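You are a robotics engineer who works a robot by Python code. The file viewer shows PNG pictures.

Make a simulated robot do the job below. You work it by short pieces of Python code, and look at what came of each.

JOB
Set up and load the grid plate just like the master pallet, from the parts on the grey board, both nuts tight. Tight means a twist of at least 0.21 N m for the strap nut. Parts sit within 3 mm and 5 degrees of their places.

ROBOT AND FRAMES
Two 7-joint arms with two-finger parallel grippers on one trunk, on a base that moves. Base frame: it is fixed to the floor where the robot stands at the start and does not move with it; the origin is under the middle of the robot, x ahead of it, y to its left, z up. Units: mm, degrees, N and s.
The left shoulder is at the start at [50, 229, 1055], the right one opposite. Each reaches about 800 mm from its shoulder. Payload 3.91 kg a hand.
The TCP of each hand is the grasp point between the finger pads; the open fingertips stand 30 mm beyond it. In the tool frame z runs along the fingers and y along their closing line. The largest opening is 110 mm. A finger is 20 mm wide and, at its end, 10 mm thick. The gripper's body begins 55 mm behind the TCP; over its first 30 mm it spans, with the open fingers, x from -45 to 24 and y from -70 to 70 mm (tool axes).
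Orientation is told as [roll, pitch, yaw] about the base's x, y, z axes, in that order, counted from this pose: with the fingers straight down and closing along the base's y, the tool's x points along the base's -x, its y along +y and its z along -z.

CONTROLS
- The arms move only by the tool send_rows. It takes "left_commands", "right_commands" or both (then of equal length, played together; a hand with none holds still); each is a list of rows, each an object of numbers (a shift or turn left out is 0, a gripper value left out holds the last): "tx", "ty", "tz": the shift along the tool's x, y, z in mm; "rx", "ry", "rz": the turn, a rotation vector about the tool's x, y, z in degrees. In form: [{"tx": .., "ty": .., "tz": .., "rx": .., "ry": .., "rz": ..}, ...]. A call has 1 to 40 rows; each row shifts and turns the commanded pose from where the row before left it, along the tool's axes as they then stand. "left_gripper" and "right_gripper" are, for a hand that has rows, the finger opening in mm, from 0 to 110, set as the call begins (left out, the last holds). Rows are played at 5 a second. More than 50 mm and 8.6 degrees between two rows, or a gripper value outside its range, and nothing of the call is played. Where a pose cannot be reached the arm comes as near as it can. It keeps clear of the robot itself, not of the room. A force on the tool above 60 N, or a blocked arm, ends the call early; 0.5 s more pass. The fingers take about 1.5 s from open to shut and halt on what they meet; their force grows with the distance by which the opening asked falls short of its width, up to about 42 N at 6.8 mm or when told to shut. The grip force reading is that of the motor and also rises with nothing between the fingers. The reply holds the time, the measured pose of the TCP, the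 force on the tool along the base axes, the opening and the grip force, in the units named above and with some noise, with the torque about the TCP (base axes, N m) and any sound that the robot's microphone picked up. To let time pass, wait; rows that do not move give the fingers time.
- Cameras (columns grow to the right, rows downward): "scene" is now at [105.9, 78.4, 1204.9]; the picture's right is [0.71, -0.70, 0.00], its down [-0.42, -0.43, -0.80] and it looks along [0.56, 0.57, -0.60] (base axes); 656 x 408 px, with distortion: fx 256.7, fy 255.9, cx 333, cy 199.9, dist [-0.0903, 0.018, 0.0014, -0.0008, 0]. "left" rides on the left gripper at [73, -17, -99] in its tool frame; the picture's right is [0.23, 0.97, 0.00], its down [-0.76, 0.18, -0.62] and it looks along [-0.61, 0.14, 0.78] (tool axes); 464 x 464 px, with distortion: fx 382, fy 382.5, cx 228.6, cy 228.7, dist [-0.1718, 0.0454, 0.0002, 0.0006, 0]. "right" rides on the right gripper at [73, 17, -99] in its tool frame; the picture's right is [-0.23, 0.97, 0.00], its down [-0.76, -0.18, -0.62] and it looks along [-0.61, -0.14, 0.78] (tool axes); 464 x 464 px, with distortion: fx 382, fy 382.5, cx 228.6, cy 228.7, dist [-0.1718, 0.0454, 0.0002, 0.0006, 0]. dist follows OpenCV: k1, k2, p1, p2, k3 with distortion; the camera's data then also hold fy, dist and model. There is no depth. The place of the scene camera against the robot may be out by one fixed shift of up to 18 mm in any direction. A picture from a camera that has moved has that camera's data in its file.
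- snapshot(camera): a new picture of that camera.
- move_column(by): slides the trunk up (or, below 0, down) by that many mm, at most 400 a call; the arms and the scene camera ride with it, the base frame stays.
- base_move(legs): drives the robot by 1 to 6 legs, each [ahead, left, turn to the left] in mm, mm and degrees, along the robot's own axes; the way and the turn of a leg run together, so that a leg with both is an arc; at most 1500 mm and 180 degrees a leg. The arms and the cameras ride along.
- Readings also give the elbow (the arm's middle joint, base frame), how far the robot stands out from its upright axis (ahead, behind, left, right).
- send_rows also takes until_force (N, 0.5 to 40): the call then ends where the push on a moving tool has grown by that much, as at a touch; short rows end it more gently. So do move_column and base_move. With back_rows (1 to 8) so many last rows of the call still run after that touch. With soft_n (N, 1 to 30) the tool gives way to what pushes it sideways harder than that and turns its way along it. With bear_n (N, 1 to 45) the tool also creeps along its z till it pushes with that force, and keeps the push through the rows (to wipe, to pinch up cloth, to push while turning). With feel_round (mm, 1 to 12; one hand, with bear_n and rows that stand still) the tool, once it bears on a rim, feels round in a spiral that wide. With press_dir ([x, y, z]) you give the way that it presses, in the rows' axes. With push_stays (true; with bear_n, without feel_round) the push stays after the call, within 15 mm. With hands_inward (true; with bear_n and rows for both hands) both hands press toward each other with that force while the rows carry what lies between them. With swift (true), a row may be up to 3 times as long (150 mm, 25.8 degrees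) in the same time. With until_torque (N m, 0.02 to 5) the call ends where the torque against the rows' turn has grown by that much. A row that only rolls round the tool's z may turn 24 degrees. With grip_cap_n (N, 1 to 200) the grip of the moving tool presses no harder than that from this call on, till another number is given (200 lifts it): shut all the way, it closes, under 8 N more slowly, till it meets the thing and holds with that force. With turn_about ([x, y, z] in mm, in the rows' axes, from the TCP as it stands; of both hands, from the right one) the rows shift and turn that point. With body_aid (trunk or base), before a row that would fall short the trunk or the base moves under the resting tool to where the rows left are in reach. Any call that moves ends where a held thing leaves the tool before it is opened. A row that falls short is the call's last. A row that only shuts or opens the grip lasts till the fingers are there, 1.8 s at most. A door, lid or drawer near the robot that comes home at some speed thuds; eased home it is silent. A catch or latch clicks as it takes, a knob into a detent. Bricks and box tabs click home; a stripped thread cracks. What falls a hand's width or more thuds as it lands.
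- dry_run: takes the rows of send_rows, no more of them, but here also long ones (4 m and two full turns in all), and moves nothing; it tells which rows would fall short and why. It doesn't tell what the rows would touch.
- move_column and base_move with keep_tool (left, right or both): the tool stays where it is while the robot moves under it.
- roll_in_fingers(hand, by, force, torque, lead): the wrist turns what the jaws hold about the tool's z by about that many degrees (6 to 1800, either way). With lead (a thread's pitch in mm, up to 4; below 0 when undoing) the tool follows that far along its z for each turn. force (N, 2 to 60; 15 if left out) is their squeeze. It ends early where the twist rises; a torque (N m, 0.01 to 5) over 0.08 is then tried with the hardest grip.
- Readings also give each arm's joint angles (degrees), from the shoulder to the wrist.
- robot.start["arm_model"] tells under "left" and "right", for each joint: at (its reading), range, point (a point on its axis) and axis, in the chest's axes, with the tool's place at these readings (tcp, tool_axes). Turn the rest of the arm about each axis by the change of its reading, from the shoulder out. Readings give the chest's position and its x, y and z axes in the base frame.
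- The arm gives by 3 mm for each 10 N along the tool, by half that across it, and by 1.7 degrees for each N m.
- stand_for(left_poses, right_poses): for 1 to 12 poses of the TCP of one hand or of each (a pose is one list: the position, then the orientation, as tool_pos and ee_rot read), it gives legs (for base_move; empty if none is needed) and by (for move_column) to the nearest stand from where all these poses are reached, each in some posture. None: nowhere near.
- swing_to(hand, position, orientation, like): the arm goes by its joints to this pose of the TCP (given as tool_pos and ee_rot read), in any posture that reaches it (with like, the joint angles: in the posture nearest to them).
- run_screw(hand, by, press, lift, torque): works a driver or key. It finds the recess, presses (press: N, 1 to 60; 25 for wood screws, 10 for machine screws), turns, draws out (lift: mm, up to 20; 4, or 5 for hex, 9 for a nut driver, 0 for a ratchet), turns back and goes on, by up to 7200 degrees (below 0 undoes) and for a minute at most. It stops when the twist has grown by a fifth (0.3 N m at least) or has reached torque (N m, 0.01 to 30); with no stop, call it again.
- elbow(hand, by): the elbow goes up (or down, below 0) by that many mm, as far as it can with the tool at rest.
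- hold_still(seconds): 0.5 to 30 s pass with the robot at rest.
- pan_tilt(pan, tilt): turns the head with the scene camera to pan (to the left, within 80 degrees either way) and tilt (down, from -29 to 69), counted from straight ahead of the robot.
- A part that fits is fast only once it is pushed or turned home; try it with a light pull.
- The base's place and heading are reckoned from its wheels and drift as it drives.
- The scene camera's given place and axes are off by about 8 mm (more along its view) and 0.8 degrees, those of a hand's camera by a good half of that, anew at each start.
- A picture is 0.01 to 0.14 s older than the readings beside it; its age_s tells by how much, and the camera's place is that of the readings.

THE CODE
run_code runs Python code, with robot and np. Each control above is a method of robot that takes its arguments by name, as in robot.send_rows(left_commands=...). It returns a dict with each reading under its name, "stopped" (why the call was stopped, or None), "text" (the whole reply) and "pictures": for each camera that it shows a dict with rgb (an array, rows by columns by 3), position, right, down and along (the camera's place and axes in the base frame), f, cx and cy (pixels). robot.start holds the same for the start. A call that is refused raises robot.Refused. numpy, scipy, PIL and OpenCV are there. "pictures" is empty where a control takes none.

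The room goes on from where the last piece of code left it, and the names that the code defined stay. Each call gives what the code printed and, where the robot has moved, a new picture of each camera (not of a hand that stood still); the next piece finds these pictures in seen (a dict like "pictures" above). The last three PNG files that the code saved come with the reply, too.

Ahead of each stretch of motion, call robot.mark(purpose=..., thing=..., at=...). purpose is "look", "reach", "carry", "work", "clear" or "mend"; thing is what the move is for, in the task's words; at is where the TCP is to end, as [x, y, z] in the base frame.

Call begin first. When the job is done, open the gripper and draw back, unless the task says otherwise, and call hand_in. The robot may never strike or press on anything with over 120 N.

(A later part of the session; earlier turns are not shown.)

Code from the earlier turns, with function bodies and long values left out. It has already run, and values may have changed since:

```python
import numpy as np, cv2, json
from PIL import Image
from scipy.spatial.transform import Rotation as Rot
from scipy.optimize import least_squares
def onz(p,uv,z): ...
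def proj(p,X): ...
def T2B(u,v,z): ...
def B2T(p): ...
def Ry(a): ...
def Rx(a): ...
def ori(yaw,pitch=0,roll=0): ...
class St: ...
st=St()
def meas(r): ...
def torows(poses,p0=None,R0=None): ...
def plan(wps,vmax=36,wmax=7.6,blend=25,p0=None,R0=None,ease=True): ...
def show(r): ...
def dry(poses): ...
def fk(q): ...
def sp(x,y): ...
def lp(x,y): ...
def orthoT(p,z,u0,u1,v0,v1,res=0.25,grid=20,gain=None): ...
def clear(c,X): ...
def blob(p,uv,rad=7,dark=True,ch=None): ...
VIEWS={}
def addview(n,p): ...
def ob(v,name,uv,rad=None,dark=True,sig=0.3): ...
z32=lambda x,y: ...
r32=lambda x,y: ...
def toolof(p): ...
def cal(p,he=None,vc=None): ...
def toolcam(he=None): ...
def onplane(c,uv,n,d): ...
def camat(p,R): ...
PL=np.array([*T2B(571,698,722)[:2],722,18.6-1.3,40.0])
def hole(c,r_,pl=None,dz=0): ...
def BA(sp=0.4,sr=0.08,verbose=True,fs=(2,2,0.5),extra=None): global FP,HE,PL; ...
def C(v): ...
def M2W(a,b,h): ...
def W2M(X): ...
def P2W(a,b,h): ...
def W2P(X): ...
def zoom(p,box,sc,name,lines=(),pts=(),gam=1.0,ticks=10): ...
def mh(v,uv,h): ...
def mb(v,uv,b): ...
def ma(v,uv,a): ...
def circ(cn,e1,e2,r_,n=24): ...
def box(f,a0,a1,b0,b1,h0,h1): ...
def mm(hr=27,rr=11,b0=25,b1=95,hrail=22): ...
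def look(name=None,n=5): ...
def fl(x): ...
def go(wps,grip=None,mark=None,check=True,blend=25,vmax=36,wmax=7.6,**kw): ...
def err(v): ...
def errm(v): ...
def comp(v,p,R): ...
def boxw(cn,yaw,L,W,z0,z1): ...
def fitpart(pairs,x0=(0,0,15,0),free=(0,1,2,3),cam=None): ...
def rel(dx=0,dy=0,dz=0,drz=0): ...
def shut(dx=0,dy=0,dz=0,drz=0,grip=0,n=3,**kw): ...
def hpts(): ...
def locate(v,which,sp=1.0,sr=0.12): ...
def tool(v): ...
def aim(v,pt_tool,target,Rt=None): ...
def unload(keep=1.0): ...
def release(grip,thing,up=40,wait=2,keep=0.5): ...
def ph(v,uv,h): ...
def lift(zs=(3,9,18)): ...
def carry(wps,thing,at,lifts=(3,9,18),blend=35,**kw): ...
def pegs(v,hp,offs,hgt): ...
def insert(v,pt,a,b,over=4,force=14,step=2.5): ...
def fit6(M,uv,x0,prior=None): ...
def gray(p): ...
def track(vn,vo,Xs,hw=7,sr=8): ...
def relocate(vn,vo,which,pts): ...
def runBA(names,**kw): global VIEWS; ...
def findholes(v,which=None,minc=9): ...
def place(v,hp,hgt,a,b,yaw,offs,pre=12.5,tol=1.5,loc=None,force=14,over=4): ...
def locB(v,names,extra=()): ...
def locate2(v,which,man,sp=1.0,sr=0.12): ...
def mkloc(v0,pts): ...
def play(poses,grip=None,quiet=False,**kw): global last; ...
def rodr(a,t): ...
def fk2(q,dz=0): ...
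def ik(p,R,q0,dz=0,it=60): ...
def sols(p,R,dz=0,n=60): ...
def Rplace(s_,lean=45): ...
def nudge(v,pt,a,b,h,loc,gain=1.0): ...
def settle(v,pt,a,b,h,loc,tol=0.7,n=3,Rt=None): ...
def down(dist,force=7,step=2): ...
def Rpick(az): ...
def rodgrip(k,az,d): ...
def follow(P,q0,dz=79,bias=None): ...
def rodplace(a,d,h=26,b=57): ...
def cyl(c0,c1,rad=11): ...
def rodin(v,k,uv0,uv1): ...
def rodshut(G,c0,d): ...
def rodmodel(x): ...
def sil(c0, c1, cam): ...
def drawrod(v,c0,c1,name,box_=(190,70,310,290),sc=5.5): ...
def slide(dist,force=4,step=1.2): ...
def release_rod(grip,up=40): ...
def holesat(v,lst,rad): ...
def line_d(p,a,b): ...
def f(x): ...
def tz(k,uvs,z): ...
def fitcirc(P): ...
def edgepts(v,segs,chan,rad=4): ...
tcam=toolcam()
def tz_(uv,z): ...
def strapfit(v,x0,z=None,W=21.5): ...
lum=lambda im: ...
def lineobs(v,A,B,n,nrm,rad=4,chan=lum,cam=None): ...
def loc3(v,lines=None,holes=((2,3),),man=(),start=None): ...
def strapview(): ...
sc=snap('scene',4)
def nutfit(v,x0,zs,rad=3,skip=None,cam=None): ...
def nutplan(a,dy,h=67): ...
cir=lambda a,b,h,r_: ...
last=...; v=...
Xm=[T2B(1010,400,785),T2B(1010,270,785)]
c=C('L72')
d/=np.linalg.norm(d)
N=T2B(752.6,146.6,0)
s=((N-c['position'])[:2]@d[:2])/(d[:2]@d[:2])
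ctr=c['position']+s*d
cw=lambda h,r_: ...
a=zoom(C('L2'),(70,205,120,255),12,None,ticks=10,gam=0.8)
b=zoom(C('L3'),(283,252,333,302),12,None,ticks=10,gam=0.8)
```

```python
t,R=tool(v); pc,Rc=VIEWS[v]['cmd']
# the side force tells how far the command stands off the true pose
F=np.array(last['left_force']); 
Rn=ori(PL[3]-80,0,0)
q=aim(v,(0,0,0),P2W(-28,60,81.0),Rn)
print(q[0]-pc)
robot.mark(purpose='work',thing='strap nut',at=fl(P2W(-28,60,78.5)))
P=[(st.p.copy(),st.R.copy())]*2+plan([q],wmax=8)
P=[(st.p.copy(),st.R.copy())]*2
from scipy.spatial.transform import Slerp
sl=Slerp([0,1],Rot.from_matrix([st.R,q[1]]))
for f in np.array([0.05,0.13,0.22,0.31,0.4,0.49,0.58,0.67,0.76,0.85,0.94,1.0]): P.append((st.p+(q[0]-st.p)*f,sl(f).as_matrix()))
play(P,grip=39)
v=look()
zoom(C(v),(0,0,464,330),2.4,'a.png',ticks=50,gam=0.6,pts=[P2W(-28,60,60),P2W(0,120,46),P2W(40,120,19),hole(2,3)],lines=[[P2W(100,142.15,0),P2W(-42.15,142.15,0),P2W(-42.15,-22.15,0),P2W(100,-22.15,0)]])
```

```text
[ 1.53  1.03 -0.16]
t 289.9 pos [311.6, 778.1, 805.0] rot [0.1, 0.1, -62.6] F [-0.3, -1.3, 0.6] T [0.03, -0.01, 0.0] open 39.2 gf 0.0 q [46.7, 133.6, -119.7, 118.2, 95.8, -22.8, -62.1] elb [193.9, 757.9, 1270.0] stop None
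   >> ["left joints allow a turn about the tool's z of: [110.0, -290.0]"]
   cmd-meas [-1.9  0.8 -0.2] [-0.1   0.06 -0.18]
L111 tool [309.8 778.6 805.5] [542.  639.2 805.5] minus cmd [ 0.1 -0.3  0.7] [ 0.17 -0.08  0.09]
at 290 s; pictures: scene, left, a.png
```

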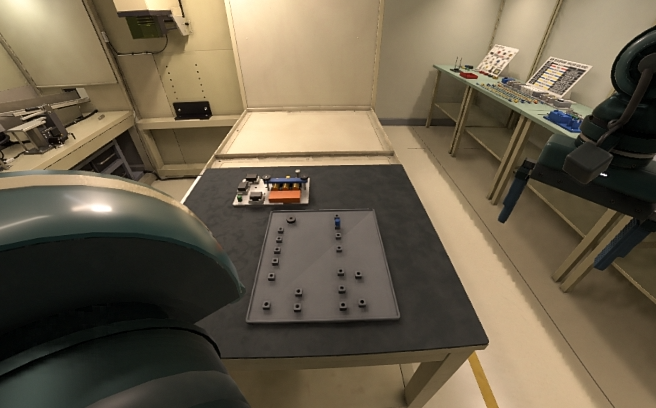

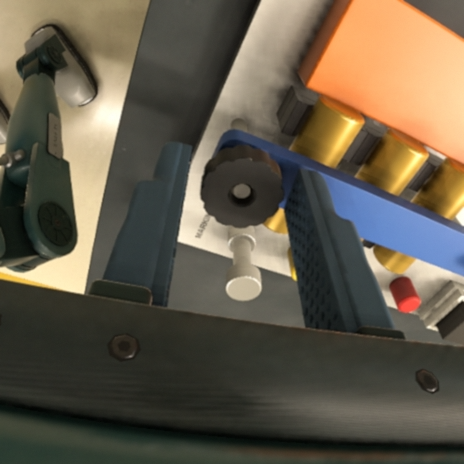

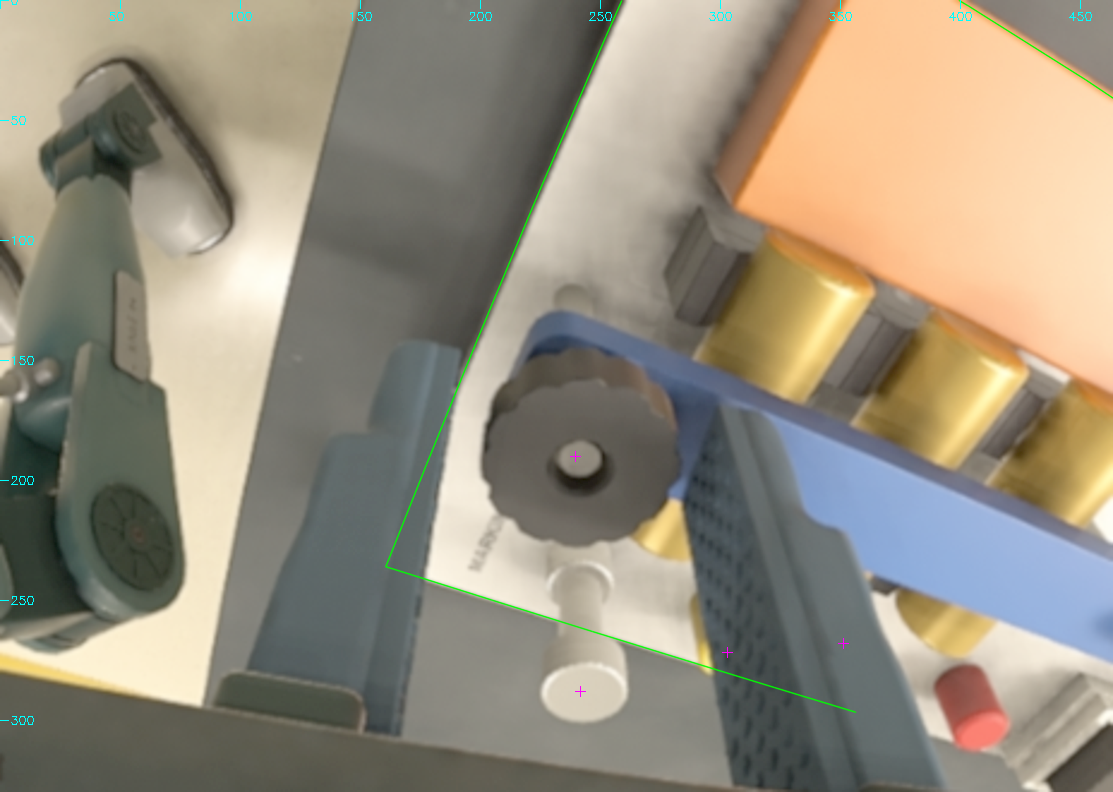

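```python
LN3=[((-42.15,0,0),(-42.15,50,0),10,(1,0,0)),((-33,142.15,0),(-14,142.15,0),5,(0,1,0)),((10,142.15,0),(30,142.15,0),5,(0,1,0))]
t,R=loc3(v,LN3,holes=(),man=[((-28,60,60),(241.3,190.7),0.4)])
print('stud in tool',R.T@(P2W(-28,60,60)-t))
ang,rr=nutfit(v,(0,0,17.5),[17,18])
def strapline(v,side=49.2,h=45.8,a0=5,a1=90):
    X,E=lineobs(v,(a0,side,h),(a1,side,h),18,np.array([0,1.,0]),5,chan=lambda im:im[...,2]-0.6*im[...,0])
    Q=np.array([ph(v,e,h) for e in E]); return Q
Q=strapline(v,70.8,45.8,20,100); print(Q[:,:2].T)
Q=strapline(v,49.2,35.8,-10,100); print(Q[:,:2].T)
```

```text
L111 corr [-0.7  -0.28 -0.17 -0.02 -0.02  0.  ] inliers 17 / 21 | tool in plate [-28.05  60.43  80.27] rpy [  0.16   0.13 -80.01]
stud in tool [ 0.37  0.07 20.27]
z 17 bore [0.45 0.27] 9.08 outline [0.61 0.05] mean D 29.38 tip D 29.79
z 18 bore [-0.18  0.45] 9.16 outline [-0.02  0.24] mean D 29.64 tip D 30.05
[[ 20.    24.71  29.41  34.12  38.82  43.53  48.23  52.94  57.65  62.35  67.06  71.76  76.47  81.18  85.88  90.59  95.29 100.  ]
 [ 72.68  72.9   68.53  68.69  69.69  69.72  69.73  69.8   69.68  69.68  69.7   69.25  69.13  69.04  69.19  69.25  69.07  69.48]]
[[-10.    -3.53   2.94   9.41  15.88  22.35  28.82  35.29  41.76  48.23  54.71  61.18  67.65  74.12  80.59]
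 [ 47.95  47.89  48.11  47.97  51.38  47.94  47.87  51.44  51.44  51.47  51.5   51.51  51.54  51.55  51.57]]
at 290 s; pictures: none, as the robot has not moved
```

```python
vref=v
r=robot.roll_in_fingers(hand='left',by=720,force=15,lead=1.25); last=r; st.p,st.R=meas(r); print(r['text'])
v=look()
zoom(C(v),(0,0,464,330),2.4,'a.png',ticks=50,gam=0.6,pts=[P2W(-28,60,60),P2W(0,120,46),P2W(40,120,19),hole(2,3)],lines=[[P2W(100,142.15,0),P2W(-42.15,142.15,0),P2W(-42.15,-22.15,0),P2W(100,-22.15,0)]])
```

```text
clock: 338.5
left_tool_pos: [310.3, 778.3, 802.7]
left_ee_rot: [-0.1, 0.5, -63.8]
left_force: [-0.3, 0.0, 0.1]
left_mean force: [0.14, 0.18, 0.08]
left_wrist_torque: [0.02, 0.01, -0.04]
left_opening: 44.5
left_finger_force: 0.1
left_joint angles: [41.2, 131.1, -118.4, 118.0, 98.9, -18.6, -63.6]
left_elbow: [217.4, 754.3, 1276.9]
right_tool_pos: [491.3, 90.9, 1065.5]
right_ee_rot: [-0.1, 0.0, -28.7]
right_force: [0.0, -0.1, 0.1]
right_mean force: [-0.02, -0.07, 0.06]
right_wrist_torque: [-0.01, -0.01, -0.01]
right_opening: 109.9
right_finger_force: 0.0
right_joint angles: [93.6, 4.5, -72.8, 73.4, -91.6, 107.7, -110.8]
right_elbow: [259.9, -78.1, 1162.9]
trunk travel left (down, up): [-359.0, 144.0]
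robot x, y, heading: [60.7, 296.3, -29.1]
stands out: [525.0, 295.0, 600.0, 301.0]
chest position: [58.9, 299.8, 1138.7]
chest axes: [[0.8764, -0.4816, 0.0], [0.4816, 0.8764, 0.0], [0.0, 0.0, 1.0]]
head pan, tilt: [45.6, 37.0]
fingers rolled: 720.0
strokes: 6
L112 tool [309.3 779.1 803.5] [541.7 639.8 803.5] minus cmd [-1.   0.8  0.8] [ 0.01 -0.06  0.21]
at 339 s; pictures: scene, left, a.png
```

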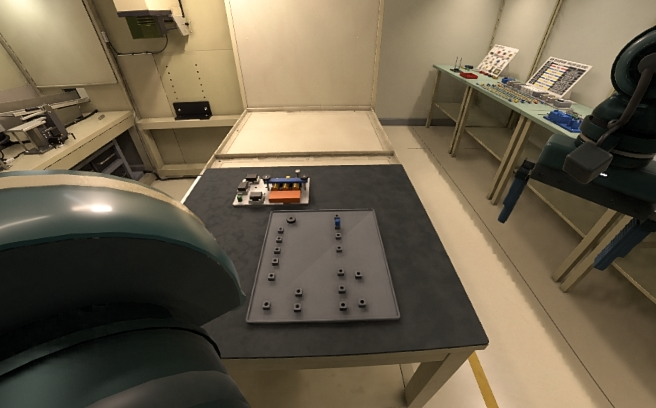

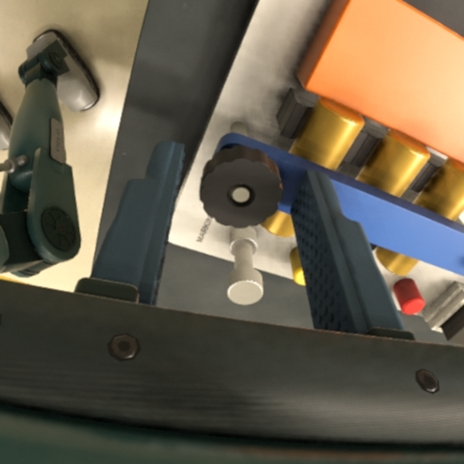

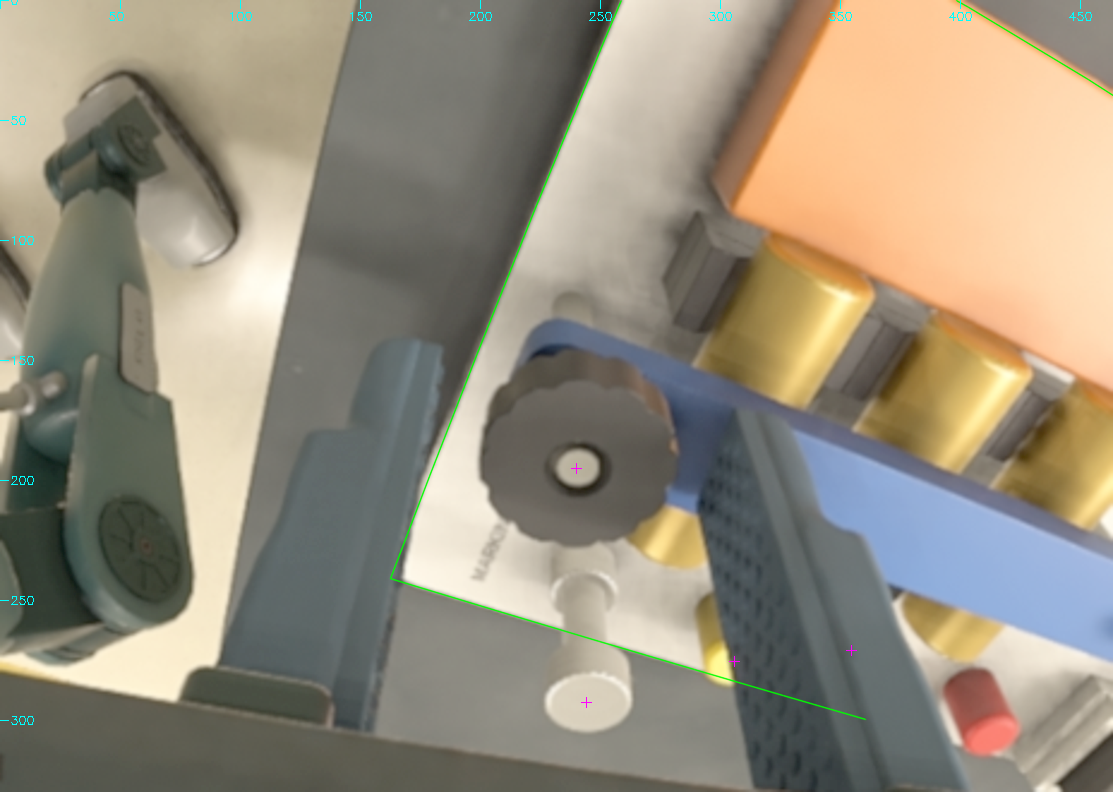

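```python
def studtop(v,uv0,z):
    x=tz_(uv0,z)
    for it in range(2):
        segs=[]
        for a in np.arange(0,360,15.):
            d=np.array([np.cos(np.radians(a)),np.sin(np.radians(a)),0]); P=x+3.1*d; uv=proj(tcam,P); n=proj(tcam,P+d)-uv; segs.append((uv,n/np.linalg.norm(n)))
        H=edgepts(v,segs,lum,2); c,D=fitcirc(tz_(H,z)); x[:2]=c
    return proj(tcam,x),D
def nuth(v,a,t,R):
    """height of the nut's top, taking it to be coaxial with the stud"""
    s=R.T@(P2W(a,60,60)-t); x=s.copy()
    for it in range(3):
        segs=[]
        for an in np.arange(0,360,3.):
            d=np.array([np.cos(np.radians(an)),np.sin(np.radians(an)),0]); P=x+14.8*d; uv=proj(tcam,P); n=proj(tcam,P+d)-uv; segs.append((uv,n/np.linalg.norm(n)))
        E=edgepts(v,segs,lum,4 if it==0 else 2.5 and 3)
        o=least_squares(lambda y:np.linalg.norm(tz_(E,y[0])[:,:2]-[s[0],y[1]],axis=1)-y[2],[x[2],s[1],14.9],loss='cauchy',f_scale=0.25); x[2]=o.x[0]
    print('stud in tool',s,'nut top h',round(60+s[2]-x[2],2),'y',round(o.x[1],2),'D',round(2*o.x[2],2)); return 60+s[2]-x[2]
for k,uv in((vref,(241.3,190.7)),(v,(240.3,195))):
    uv2,D=studtop(k,uv,19); print(uv2,D)
    t,R=loc3(k,LN3,holes=(),man=[((-28,60,60),uv2,0.2)])
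    nuth(k,-28,t,R)
    Q=strapline(k,70.8,45.8,40,100); print(Q[:,1])
    Q=strapline(k,47.9,35.8,-20,80); print(Q[:,1])
a=zoom(C(vref),(190,115,290,235),6,None,ticks=10,gam=0.5);b=zoom(C(v),(190,115,290,235),6,None,ticks=10,gam=0.5)
Image.fromarray(np.hstack([a,b])).save('a.png')
```

```text
[241.27 190.84] 6.114760808052239
L111 corr [-0.74 -0.24 -0.23 -0.05 -0.05 -0.  ] inliers 17 / 21 | tool in plate [-28.08  60.38  80.21] rpy [  0.18   0.09 -80.02]
stud in tool [ 0.33  0.08 20.21] nut top h 62.76 y 0.14 D 29.48
[69.7  69.68 69.73 69.74 69.74 69.64 69.63 69.66 69.63 69.23 69.2  69.19 69.04 69.12 69.09 68.94 69.2  69.4 ]
[47.87 47.88 47.87 47.85 48.09 47.95 47.87 47.85 47.9  47.92 48.04 48.16 48.37 47.93 47.85 47.9  48.11 48.27]
[240.52 194.55] 6.2831306398539715
L112 corr [-0.22 -0.28  0.02 -0.03 -0.07 -0.03] inliers 19 / 21 | tool in plate [-27.89  59.97  78.39] rpy [  0.01   0.43 -80.96]
stud in tool [-0.15 -0.12 18.39] nut top h 60.41 y -0.1 D 29.48
[69.34 69.66 69.76 69.73 69.76 69.65 69.69 69.62 69.6  69.54 69.2  69.09 69.09 69.16 68.96 68.94 69.25]
[47.99 48.02 48.03 47.92 48.06 48.02 47.92 47.79 47.95 47.98 48.06 48.29 48.31 47.98 47.84 47.95 48.04 48.46]
at 339 s; pictures: a.png
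```

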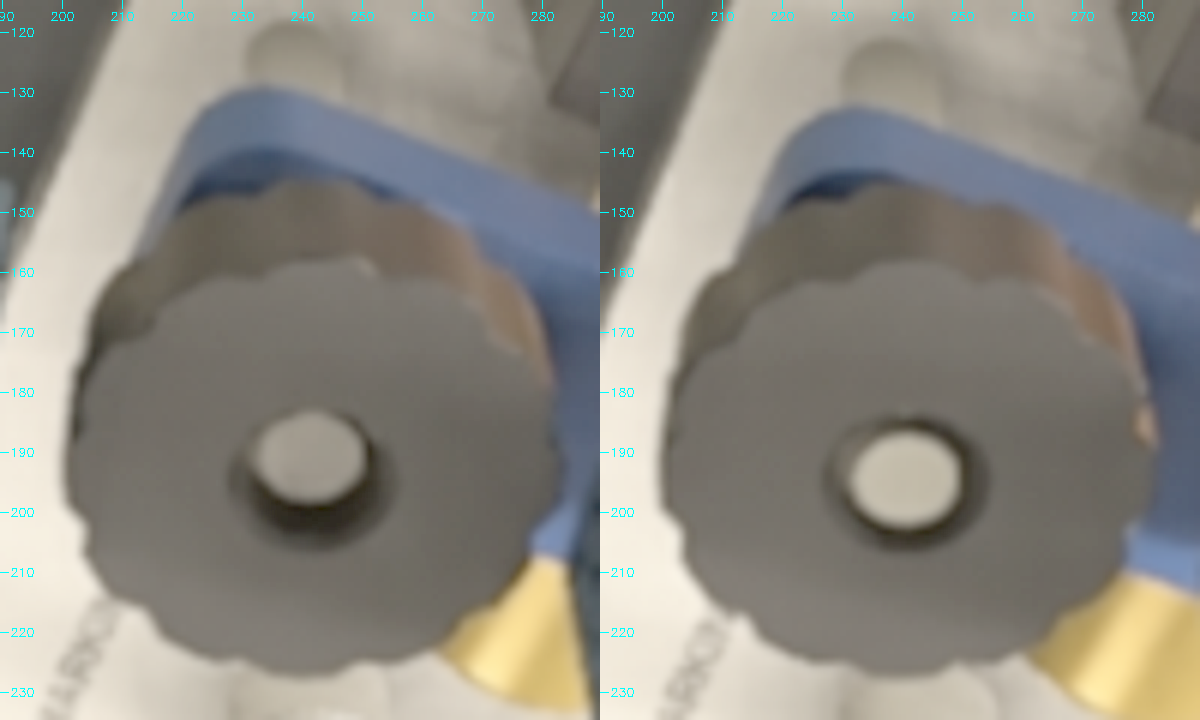

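```python
def rollrows(ang,mx=22):
    n=int(np.ceil(abs(ang)/mx))+1
    w=np.ones(n); w[0]=w[-1]=0.5; w*=ang/w.sum()
    return [dict(rz=float(x)) for x in w]
def send(**kw):
    global last
    r=robot.send_rows(**kw); last=r; show(r); return r
def stroke(back,fwd,tq,cap,lead=0):
    if back: 
        send(left_commands=rollrows(-back),left_gripper=38.)
    send(left_commands=[{}],left_gripper=0.,grip_cap_n=cap)
    r=send(left_commands=rollrows(fwd),until_torque=tq)
    return r
def openup(g=38.):
    r=send(left_commands=[{}],left_gripper=g); return r
pc0=st.p.copy()
r=stroke(200,200,0.1,20)
st.R=meas(last)[1]
v=look()
def check(v,a,LN,uv=(240.5,195.5)):
    uv2,D=studtop(v,uv,18); print('stud',uv2,round(D,2))
    t,R=loc3(v,LN,holes=(),man=[((a,60,60),uv2,0.2)])
    nuth(v,a,t,R); return t,R
t,R=check(v,-28,LN3)
print(strapline(v,70.8,45.8,40,100)[:,1]); print(strapline(v,47.9,35.8,-20,80)[:,1])
zoom(C(v),(190,115,290,235),6,'a.png',ticks=10,gam=0.5)
```

```text
t 341.2 pos [310.3, 778.5, 801.2] rot [0.1, -0.2, 136.5] F [-0.1, -0.4, 0.3] T [0.01, -0.01, 0.0] open 37.8 gf 0.1 q [22.1, 125.3, -111.6, 117.9, 137.1, -6.3, 105.7] elb [280.5, 740.3, 1289.7] stop None
   >> ["left joints allow a turn about the tool's z of: [310.0, -90.0]"]
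t 342.2 pos [310.5, 778.4, 801.0] rot [0.0, -0.3, 136.5] F [-0.1, 1.0, -0.8] T [0.0, 0.01, 0.02] open 29.1 gf 20.2 q [21.6, 125.2, -111.4, 117.9, 137.2, -6.0, 105.8] elb [279.8, 740.8, 1286.9] stop None
   >> ["left joints allow a turn about the tool's z of: [310.0, -90.0]"]
t 345.1 pos [311.6, 779.2, 802.3] rot [-0.1, 0.4, -63.8] F [-3.2, -0.1, 0.3] T [0.11, 0.01, 0.01] open 29.0 gf 19.8 q [49.2, 134.0, -120.6, 117.8, 93.9, -24.7, -62.1] elb [184.4, 762.0, 1266.6] stop None
   >> ["left joints allow a turn about the tool's z of: [110.0, -290.0]"]
L113 tool [310.1 780.4 802.2] [542.8 640.8 802.2] minus cmd [-0.2  2.1 -0.5] [ 0.08 -0.14  0.26]
stud [239.82 198.48] 6.27
L113 corr [-1.42 -0.69  0.15 -0.01 -0.05 -0.06] inliers 17 / 21 | tool in plate [-28.04  58.99  77.24] rpy [  0.1    0.38 -80.92]
stud in tool [-1.11 -0.15 17.23] nut top h 59.48 y 0.09 D 29.42
[69.62 69.73 69.73 69.7  69.7  69.67 69.62 69.62 69.61 69.39 69.09 69.1  69.19 68.95 69.89 69.16 69.72]
[48.01 47.95 47.85 47.94 48.1  48.1  47.88 48.06 47.93 47.86 47.99 48.03 48.17 47.92 47.89 47.94 48.04 48.2 ]
at 345 s; pictures: scene, left, a.png
```

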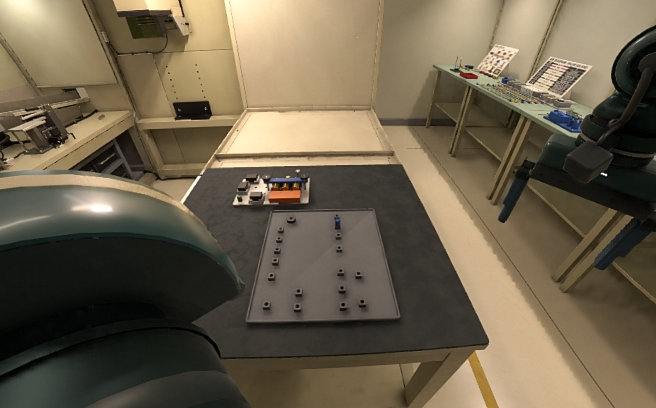

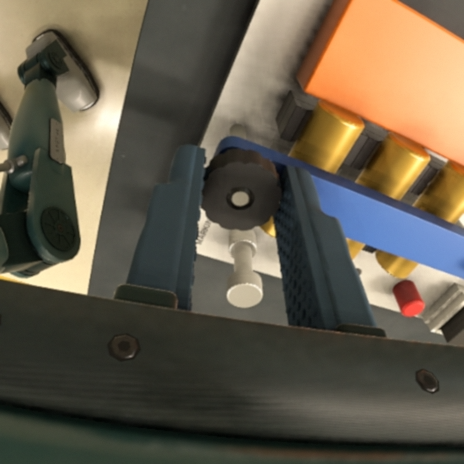

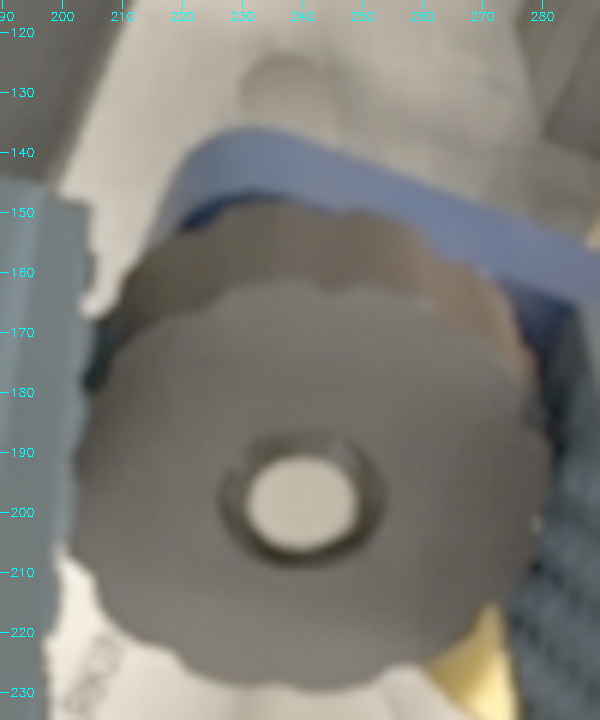

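```python
openup()
r=stroke(200,200,0.1,20)
st.R=meas(last)[1]
v=look()
t,R=check(v,-28,LN3,(240,197))
print(strapline(v,70.8,45.8,40,100)[:,1]); print(strapline(v,47.9,35.8,-20,80)[:,1])
zoom(C(v),(190,115,290,235),6,'a.png',ticks=10,gam=0.5)
```

```text
t 345.7 pos [311.5, 778.4, 802.0] rot [0.0, 0.4, -63.9] F [-0.5, 0.8, -0.5] T [-0.01, 0.0, -0.01] open 37.8 gf 0.0 q [49.0, 134.0, -120.3, 117.9, 94.0, -24.7, -62.1] elb [187.7, 757.3, 1266.0] stop None
   >> ["left joints allow a turn about the tool's z of: [110.0, -290.0]"]
t 348.3 pos [310.5, 778.6, 802.4] rot [0.1, -0.4, 136.9] F [0.2, 0.7, -0.1] T [0.01, -0.03, 0.02] open 37.8 gf 0.1 q [22.3, 125.4, -111.8, 117.9, 134.7, -6.3, 108.4] elb [280.7, 740.7, 1291.2] stop None
   >> ["left joints allow a turn about the tool's z of: [310.0, -90.0]"]
t 349.4 pos [310.9, 778.9, 802.6] rot [0.1, -0.4, 136.5] F [2.7, 1.2, 0.3] T [-0.02, 0.03, 0.01] open 29.2 gf 20.4 q [22.4, 125.5, -111.9, 117.9, 134.5, -6.3, 108.2] elb [275.4, 740.2, 1292.9] stop None
   >> ["left joints allow a turn about the tool's z of: [310.0, -90.0]"]
t 352.0 pos [310.8, 779.1, 801.9] rot [0.1, 0.5, -63.5] F [-0.1, -0.9, 0.0] T [0.01, 0.02, 0.02] open 29.2 gf 19.8 q [49.2, 133.9, -120.7, 117.9, 93.0, -24.5, -61.0] elb [185.1, 758.8, 1265.6] stop None
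   >> ["left joints allow a turn about the tool's z of: [110.0, -290.0]"]
L114 tool [310.2 779.3 803.1] [542.6 639.6 803.1] minus cmd [-0.1  1.   0.4] [-0.13 -0.07  0.1 ]
stud [240.45 195.94] 6.26
L114 corr [-1.11 -0.48 -0.64  0.08  0.01 -0.01] inliers 17 / 21 | tool in plate [-27.87  60.01  77.33] rpy [  0.14   0.44 -80.74]
stud in tool [-0.1  -0.17 17.33] nut top h 58.8 y 0.1 D 29.43
[69.66 69.66 69.71 69.73 69.7  69.64 69.67 69.66 69.64 69.22 69.1  69.06 69.18 69.13 68.97 69.1  69.75]
[48.03 48.01 47.98 47.97 48.05 48.06 48.03 47.89 48.02 47.97 48.2  48.02 48.25 48.01 47.96 47.97 48.03 45.59]
at 352 s; pictures: scene, a.png
```

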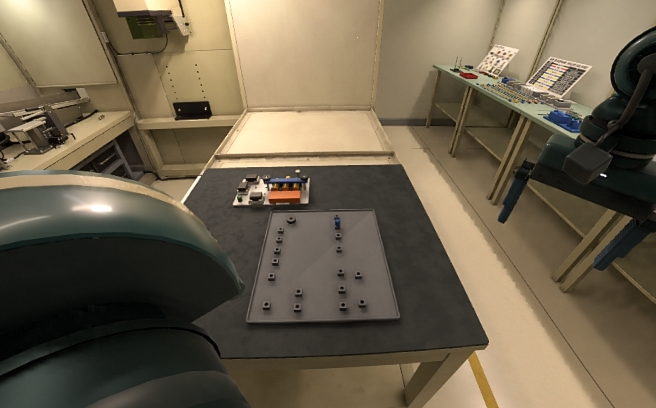

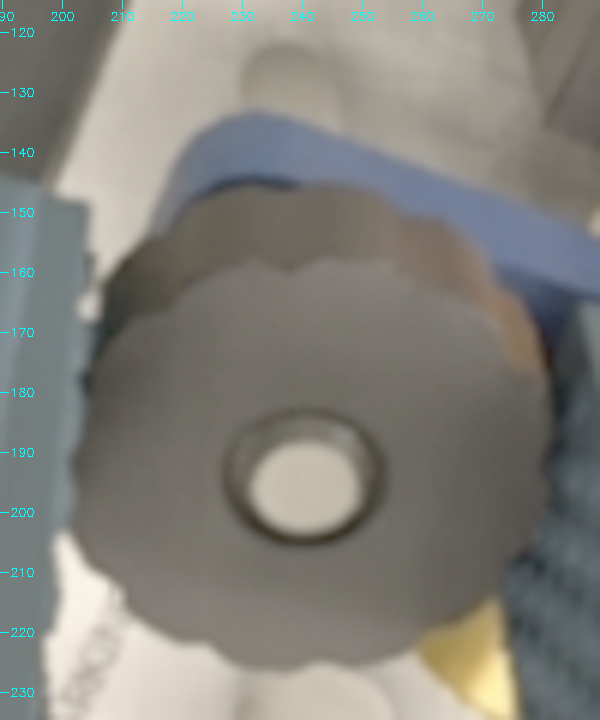

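```python
openup()
r=stroke(180,180,0.1,20)
st.R=meas(last)[1]
v=look()
t,R=check(v,-28,LN3,(240,197))
print(strapline(v,70.8,45.8,40,100)[:,1]); print(strapline(v,47.9,35.8,-20,80)[:,1])
zoom(C(v),(0,0,464,330),2.4,'a.png',ticks=50,gam=0.6,pts=[P2W(-28,60,60),P2W(0,120,46),P2W(40,120,19),hole(2,3)],lines=[[P2W(100,142.15,0),P2W(-42.15,142.15,0),P2W(-42.15,-22.15,0),P2W(100,-22.15,0)]])
```

```text
t 352.5 pos [310.8, 779.1, 801.9] rot [0.1, 0.5, -63.5] F [0.9, -0.2, -0.8] T [-0.02, 0.0, 0.0] open 38.2 gf 0.0 q [49.2, 133.9, -120.7, 117.9, 93.0, -24.5, -61.0] elb [185.1, 758.8, 1265.6] stop None
   >> ["left joints allow a turn about the tool's z of: [110.0, -290.0]"]
t 355.0 pos [310.8, 779.0, 802.2] rot [0.1, -0.4, 116.8] F [0.0, -0.4, 0.4] T [-0.01, 0.0, 0.0] open 38.2 gf 0.1 q [24.6, 126.1, -112.5, 118.0, 123.9, -7.6, 98.2] elb [270.1, 741.9, 1288.7] stop None
   >> ["left joints allow a turn about the tool's z of: [290.0, -110.0]"]
t 355.9 pos [310.5, 778.9, 802.2] rot [0.2, -0.4, 116.9] F [0.0, 0.0, 0.1] T [0.02, -0.02, 0.0] open 29.0 gf 20.0 q [24.6, 126.1, -112.6, 118.0, 123.9, -7.7, 98.2] elb [270.1, 741.9, 1288.7] stop None
   >> ["left joints allow a turn about the tool's z of: [290.0, -110.0]"]
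t 358.3 pos [310.8, 777.6, 802.8] rot [0.0, 0.7, -63.7] F [0.4, -0.1, -1.5] T [0.13, -0.11, -0.01] open 29.0 gf 19.6 q [49.3, 133.8, -120.7, 117.9, 92.6, -24.7, -60.8] elb [186.1, 760.4, 1266.2] stop None
   >> ["left joints allow a turn about the tool's z of: [110.0, -290.0]"]
L115 tool [310.1 778.8 802.3] [542.3 639.2 802.3] minus cmd [-0.2  0.5 -0.4] [-0.09 -0.12  0.15]
stud [240.32 195.83] 6.22
L115 corr [-0.81 -0.01  0.13 -0.08 -0.03 -0.  ] inliers 16 / 21 | tool in plate [-27.75  60.09  77.32] rpy [  0.06   0.48 -80.88]
stud in tool [-0.01 -0.24 17.32] nut top h 58.25 y -0.03 D 29.33
[70.09 70.15 70.27 70.23 70.27 70.29 70.28 70.3  70.36 70.06 69.91 69.88 70.   69.81 70.8  70.28 70.16]
[48.09 48.05 48.04 48.07 48.12 48.24 48.15 48.22 48.29 48.25 48.4  48.64 48.43 48.39 48.43 48.48 48.57 45.58]
at 358 s; pictures: scene, a.png
```

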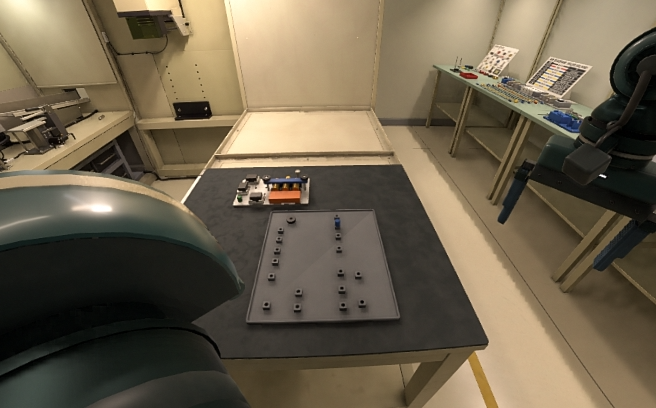

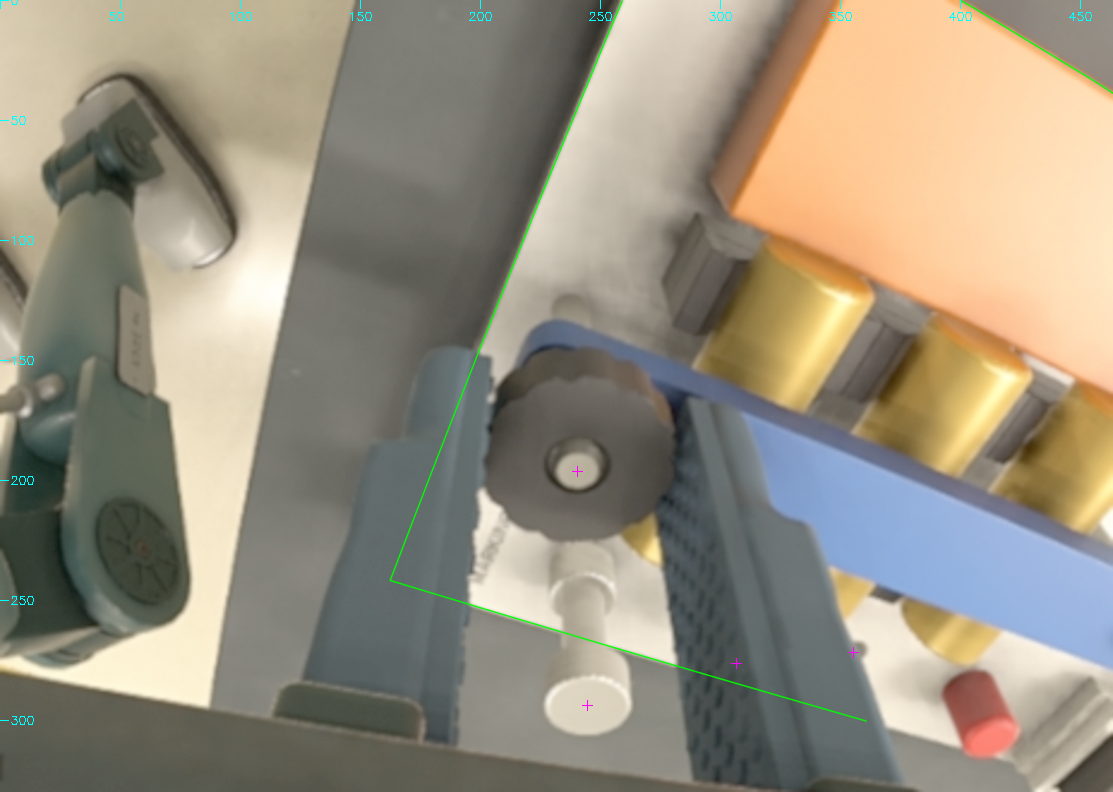

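```python
send(left_commands=rollrows(-100))
st.p,st.R=meas(last)
robot.mark(purpose='clear',thing='strap nut',at=fl(st.p+[0,0,45]))
p0=st.p.copy()
play([(p0,st.R)]*2+[(p0+[0,0,45*f],st.R) for f in(0.1,0.3,0.6,1.0)],grip=46,grip_cap_n=200)
v=look(); t,R=loc3(v,[((-30,142.15,0),(170,142.15,0),21,(0,1,0)),((-35,-22.15,0),(-17,-22.15,0),6,(0,1,0)),((-42.15,-14,0),(-42.15,35,0),8,(1,0,0)),((-42.15,85,0),(-42.15,130,0),8,(1,0,0))],holes=())
ln=[[P2W(-38,48.4,45.3),P2W(118,48.4,45.3),P2W(118,70.2,45.3),P2W(-38,70.2,45.3),P2W(-38,48.4,45.3)]]
zoom(C(v),(60,0,420,320),3,'a.png',ticks=50,gam=0.8,lines=ln)
```

```text
t 360.2 pos [310.7, 777.3, 803.1] rot [0.5, 0.2, 36.8] F [0.2, 2.7, 0.6] T [0.02, -0.02, 0.0] open 29.0 gf 20.1 q [41.0, 131.0, -118.3, 118.1, 98.8, -18.6, 37.1] elb [215.2, 752.7, 1278.6] stop None
   >> ["left joints allow a turn about the tool's z of: [210.0, -190.0]"]
t 362.1 pos [309.6, 776.8, 846.2] rot [0.5, 0.2, 36.8] F [0.4, 0.9, 0.5] T [-0.03, 0.03, 0.01] open 46.1 gf 0.0 q [41.2, 140.1, -112.9, 121.8, 105.2, -26.2, 29.4] elb [178.2, 738.3, 1304.8] stop None
   >> ["left joints allow a turn about the tool's z of: [200.0, -190.0]"]
   cmd-meas [1.1 0.5 1.9] [0. 0. 0.]
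L116 tool [309.9 778.2 847.9] [541.9 638.7 847.9] minus cmd [-0.8  0.9 -0.2] [ 0.18 -0.12  0.1 ]
L116 corr [-1.47  0.08 -0.91  0.07  0.14 -0.03] inliers 43 / 43 | tool in plate [-28.7   60.35 121.88] rpy [ 0.72  0.06 19.54]
at 362 s; pictures: scene, left, a.png
```

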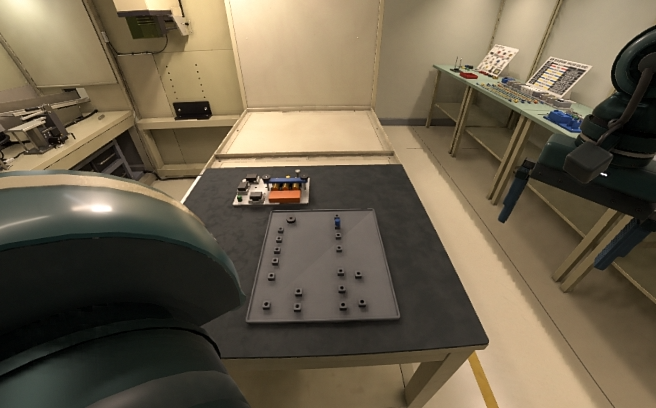

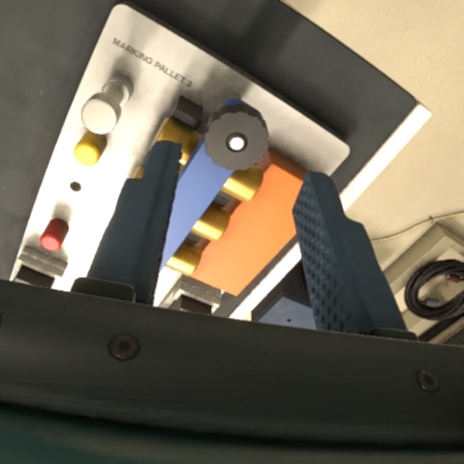

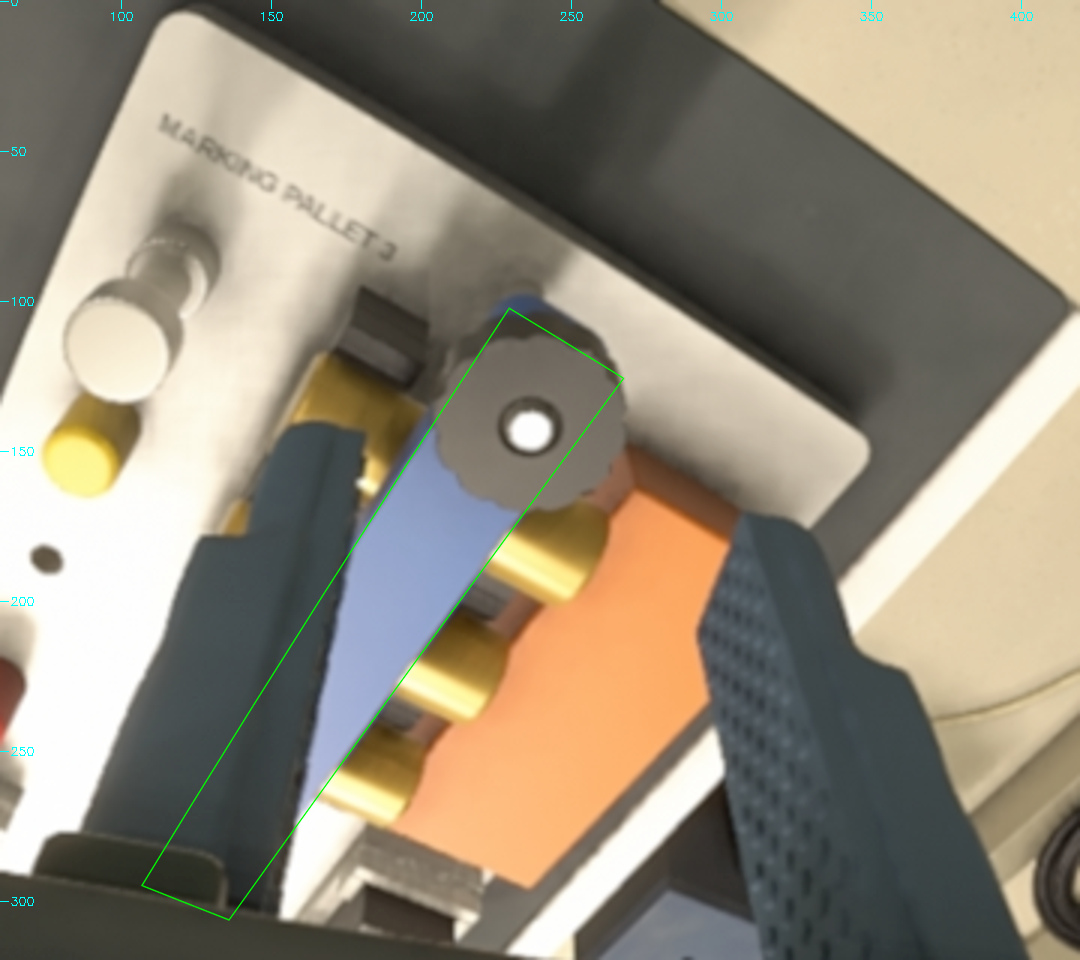

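```python
print(B2T(onz(C('L32'),np.array([158.,272.3]),730.7)))
g=T2B(894.5,342.3,753.5); Rg=ori(18.6,0,0)
go([(g+[0,0,90],Rg),(g+[0,0,22],Rg),(g,Rg)],grip=46,mark=('reach','strap nut',g-[0,0,3]))
v=look()
ang,rr=nutfit(v,(0,0,22),[21,22,23,24])
zoom(C(v),(140,100,340,260),5,'a.png',ticks=10,gam=0.6,pts=[T2B(894.5,342.3,730.7)])
```

```text
[894.42 343.39 730.7 ]
t 366.0 pos [740.7, 610.1, 753.6] rot [0.1, -0.1, 18.6] F [0.2, 0.5, -0.8] T [-0.01, 0.01, 0.0] open 46.1 gf 0.0 q [47.1, 59.3, -54.1, 45.1, 76.9, -73.9, 28.3] elb [457.3, 636.5, 1035.7] stop None
   >> ["left joints allow a turn about the tool's z of: [200.0, -140.0]"]
   cmd-meas [-2.1 -0.4 -0.1] [-0.13  0.06 -0.  ]
L117 tool [738.4 610.  753.9] [894.4 342.6 753.9] minus cmd [-0.2  0.2  0.4] [ 0.27 -0.04  0.03]
z 21 bore [ 2.46 -0.96] 9.54 outline [ 2.71 -0.98] mean D 28.46 tip D 28.77
z 22 bore [ 1.87 -0.79] 9.62 outline [ 2.12 -0.81] mean D 28.7 tip D 29.02
z 23 bore [ 1.28 -0.62] 9.7 outline [ 1.53 -0.65] mean D 28.94 tip D 29.26
z 24 bore [ 0.69 -0.46] 9.78 outline [ 0.94 -0.48] mean D 29.19 tip D 29.5
at 366 s; pictures: scene, left, a.png
```

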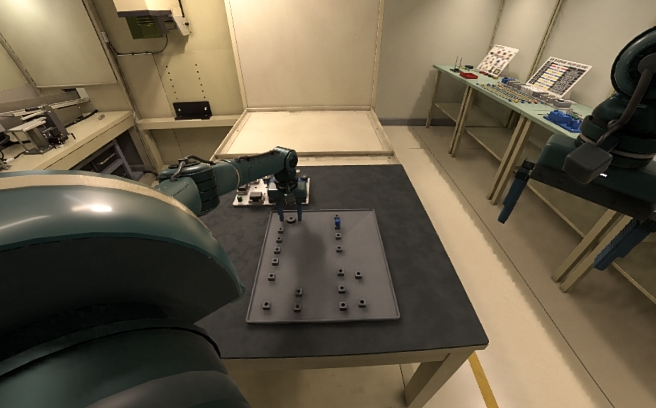

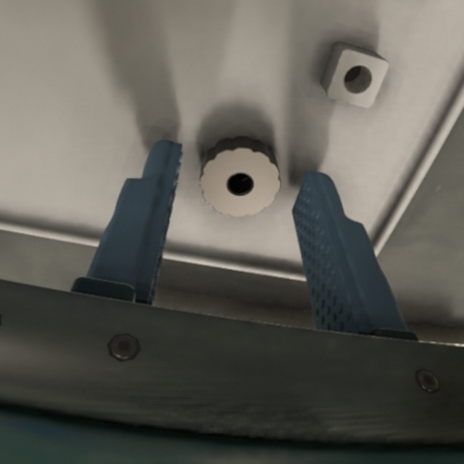

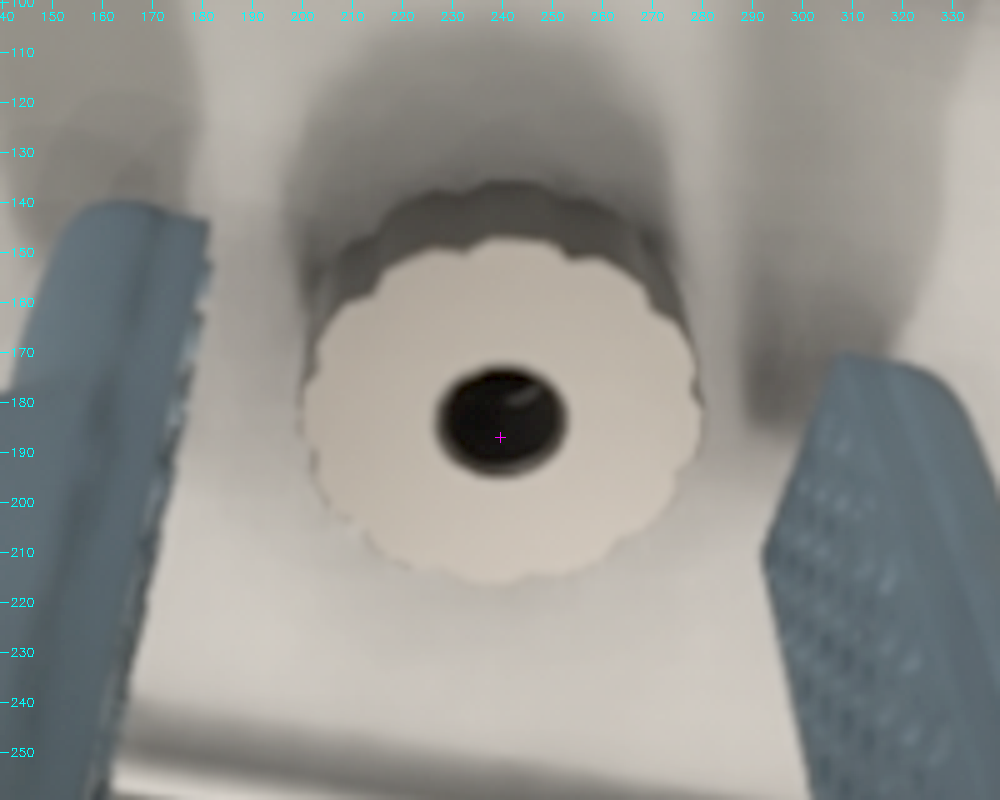

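```python
q=rel(0.3,-0.2,5.0,0); p0=st.p.copy()
play([((p0+q[0])/2,q[1]),q],quiet=True)
r=play([q]*4,grip=0,grip_cap_n=200)
v=look()
ang,rr=nutfit(v,(0,0,20),[19,20,21])
zoom(C(v),(140,100,340,260),5,'a.png',ticks=10,gam=0.6)
```

```text
t 368.3 pos [739.8, 608.6, 748.9] rot [0.1, -0.2, 18.6] F [-0.5, -0.4, 1.1] T [0.0, -0.01, 0.05] open 28.1 gf 41.4 q [46.5, 59.1, -54.1, 45.2, 76.9, -73.2, 28.6] elb [455.2, 638.5, 1028.9] stop None
   >> ["left joints allow a turn about the tool's z of: [200.0, -140.0]"]
   cmd-meas [-1.4  0.8 -0.4] [-0.16  0.16 -0.  ]
L118 tool [738.2 608.7 750.8] [893.8 341.5 750.8] minus cmd [-0.2 -0.7  2.3] [ 0.31 -0.19  0.11]
z 19 bore [-0.61 -0.09] 9.73 outline [-0.41 -0.08] mean D 29.12 tip D 29.51
z 20 bore [-1.23  0.09] 9.81 outline [-1.04  0.1 ] mean D 29.38 tip D 29.76
z 21 bore [-1.86  0.26] 9.89 outline [-1.67  0.27] mean D 29.63 tip D 30.02
at 368 s; pictures: scene, left, a.png
```

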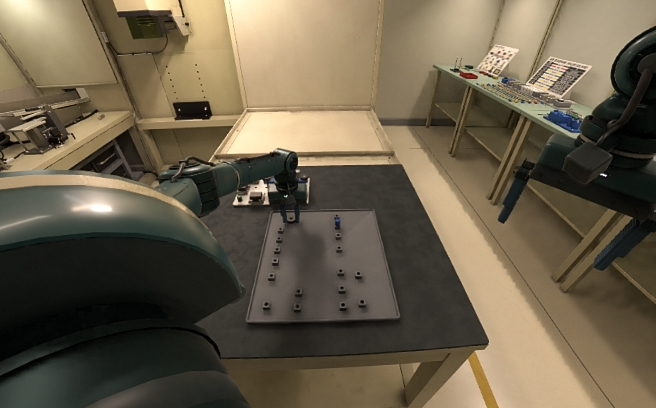

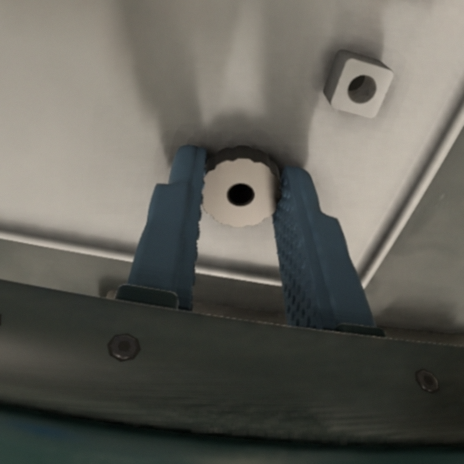

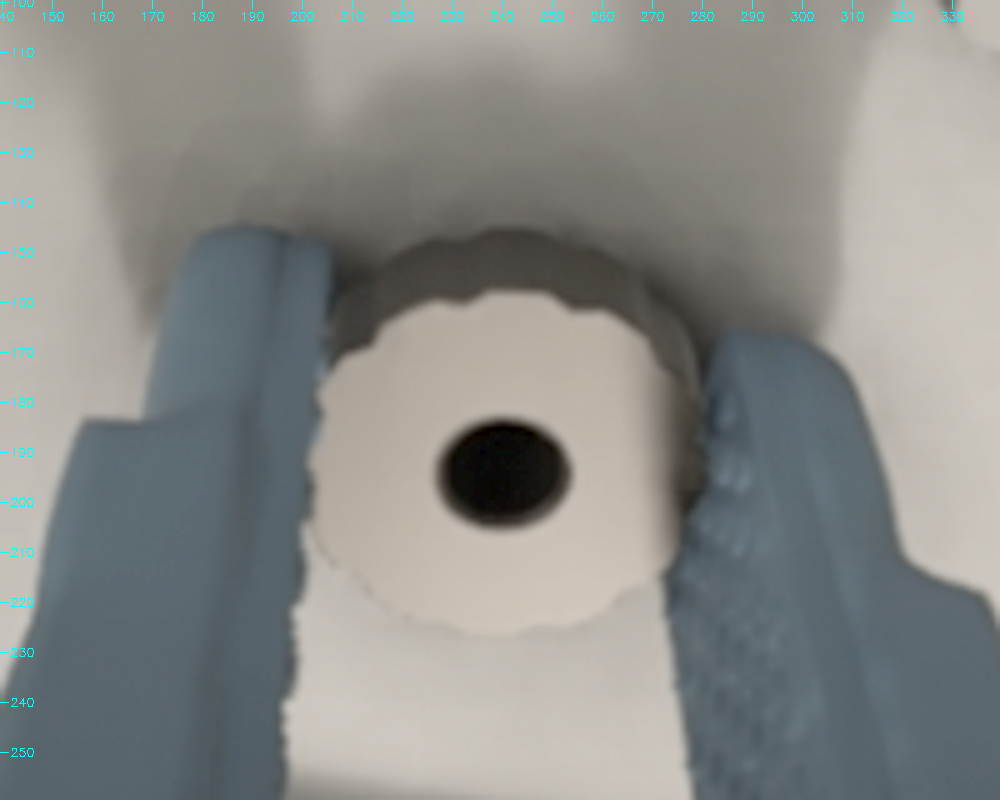

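```python
npt=np.array([-0.8,0.0,32.7]); p0=st.p.copy()
P,tgt,Rt=nutplan(108,140)
print(len(P),follow(P,last['left_joint angles'])[::4].round())
assert dry(P).startswith('every')
robot.mark(purpose='carry',thing='strap nut',at=fl(P2W(108,60,83.5)))
play(P)
v=look()
try: locate(v,[(3,1),(4,1),(3,2),(4,2),(2,3)])
except Exception as ex: print(ex)
zoom(C(v),(0,0,464,330),2.4,'a.png',ticks=50,gam=0.8,pts=[P2W(108,60,60),P2W(0,120,46),P2W(40,120,19),P2W(120,120,19)]+[hole(*ij) for ij in[(3,1),(4,1),(3,2),(4,2),(2,3)]],lines=[[P2W(200,142.15,0),P2W(-42.15,142.15,0),P2W(-42.15,-22.15,0),P2W(200,-22.15,0)]])
```

```text
22 [[ 47.  60. -54.  47.  77. -74.  29.   1.]
 [ 50.  66. -52.  56.  78. -81.  43.   1.]
 [ 36.  86. -52.  77.  90. -74.  78.   1.]
 [ 28. 105. -63.  91. 106. -57. 104.   1.]
 [ 28. 118. -79.  98. 117. -43. 122.   1.]
 [ 29. 124. -94. 100. 129. -34. 135.   1.]]
t 373.1 pos [441.3, 819.4, 823.9] rot [-0.2, -0.1, 157.1] F [0.1, -0.2, -0.1] T [0.04, -0.01, 0.01] open 28.0 gf 42.0 q [29.7, 120.9, -95.5, 98.2, 127.4, -32.3, 140.4] elb [282.3, 752.1, 1261.5] stop None
   >> ["left joints allow a turn about the tool's z of: [320.0, -50.0]"]
   cmd-meas [-1.7 -0.4  0.9] [-0.22 -0.01  0.23]
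L119 tool [440.7 819.2 825.4] [679.  635.8 825.4] minus cmd [1.2 0.2 0.6] [ 0.16  0.03 -0.13]
L119 4 holes; corr [-1.6   0.72 -0.21  0.02  0.03 -0.07] maxres px 0.175 | tool in plate [108.48  59.49 100.06] rpy [ -0.14  -0.13 139.8 ]
at 373 s; pictures: scene, left, a.png
```

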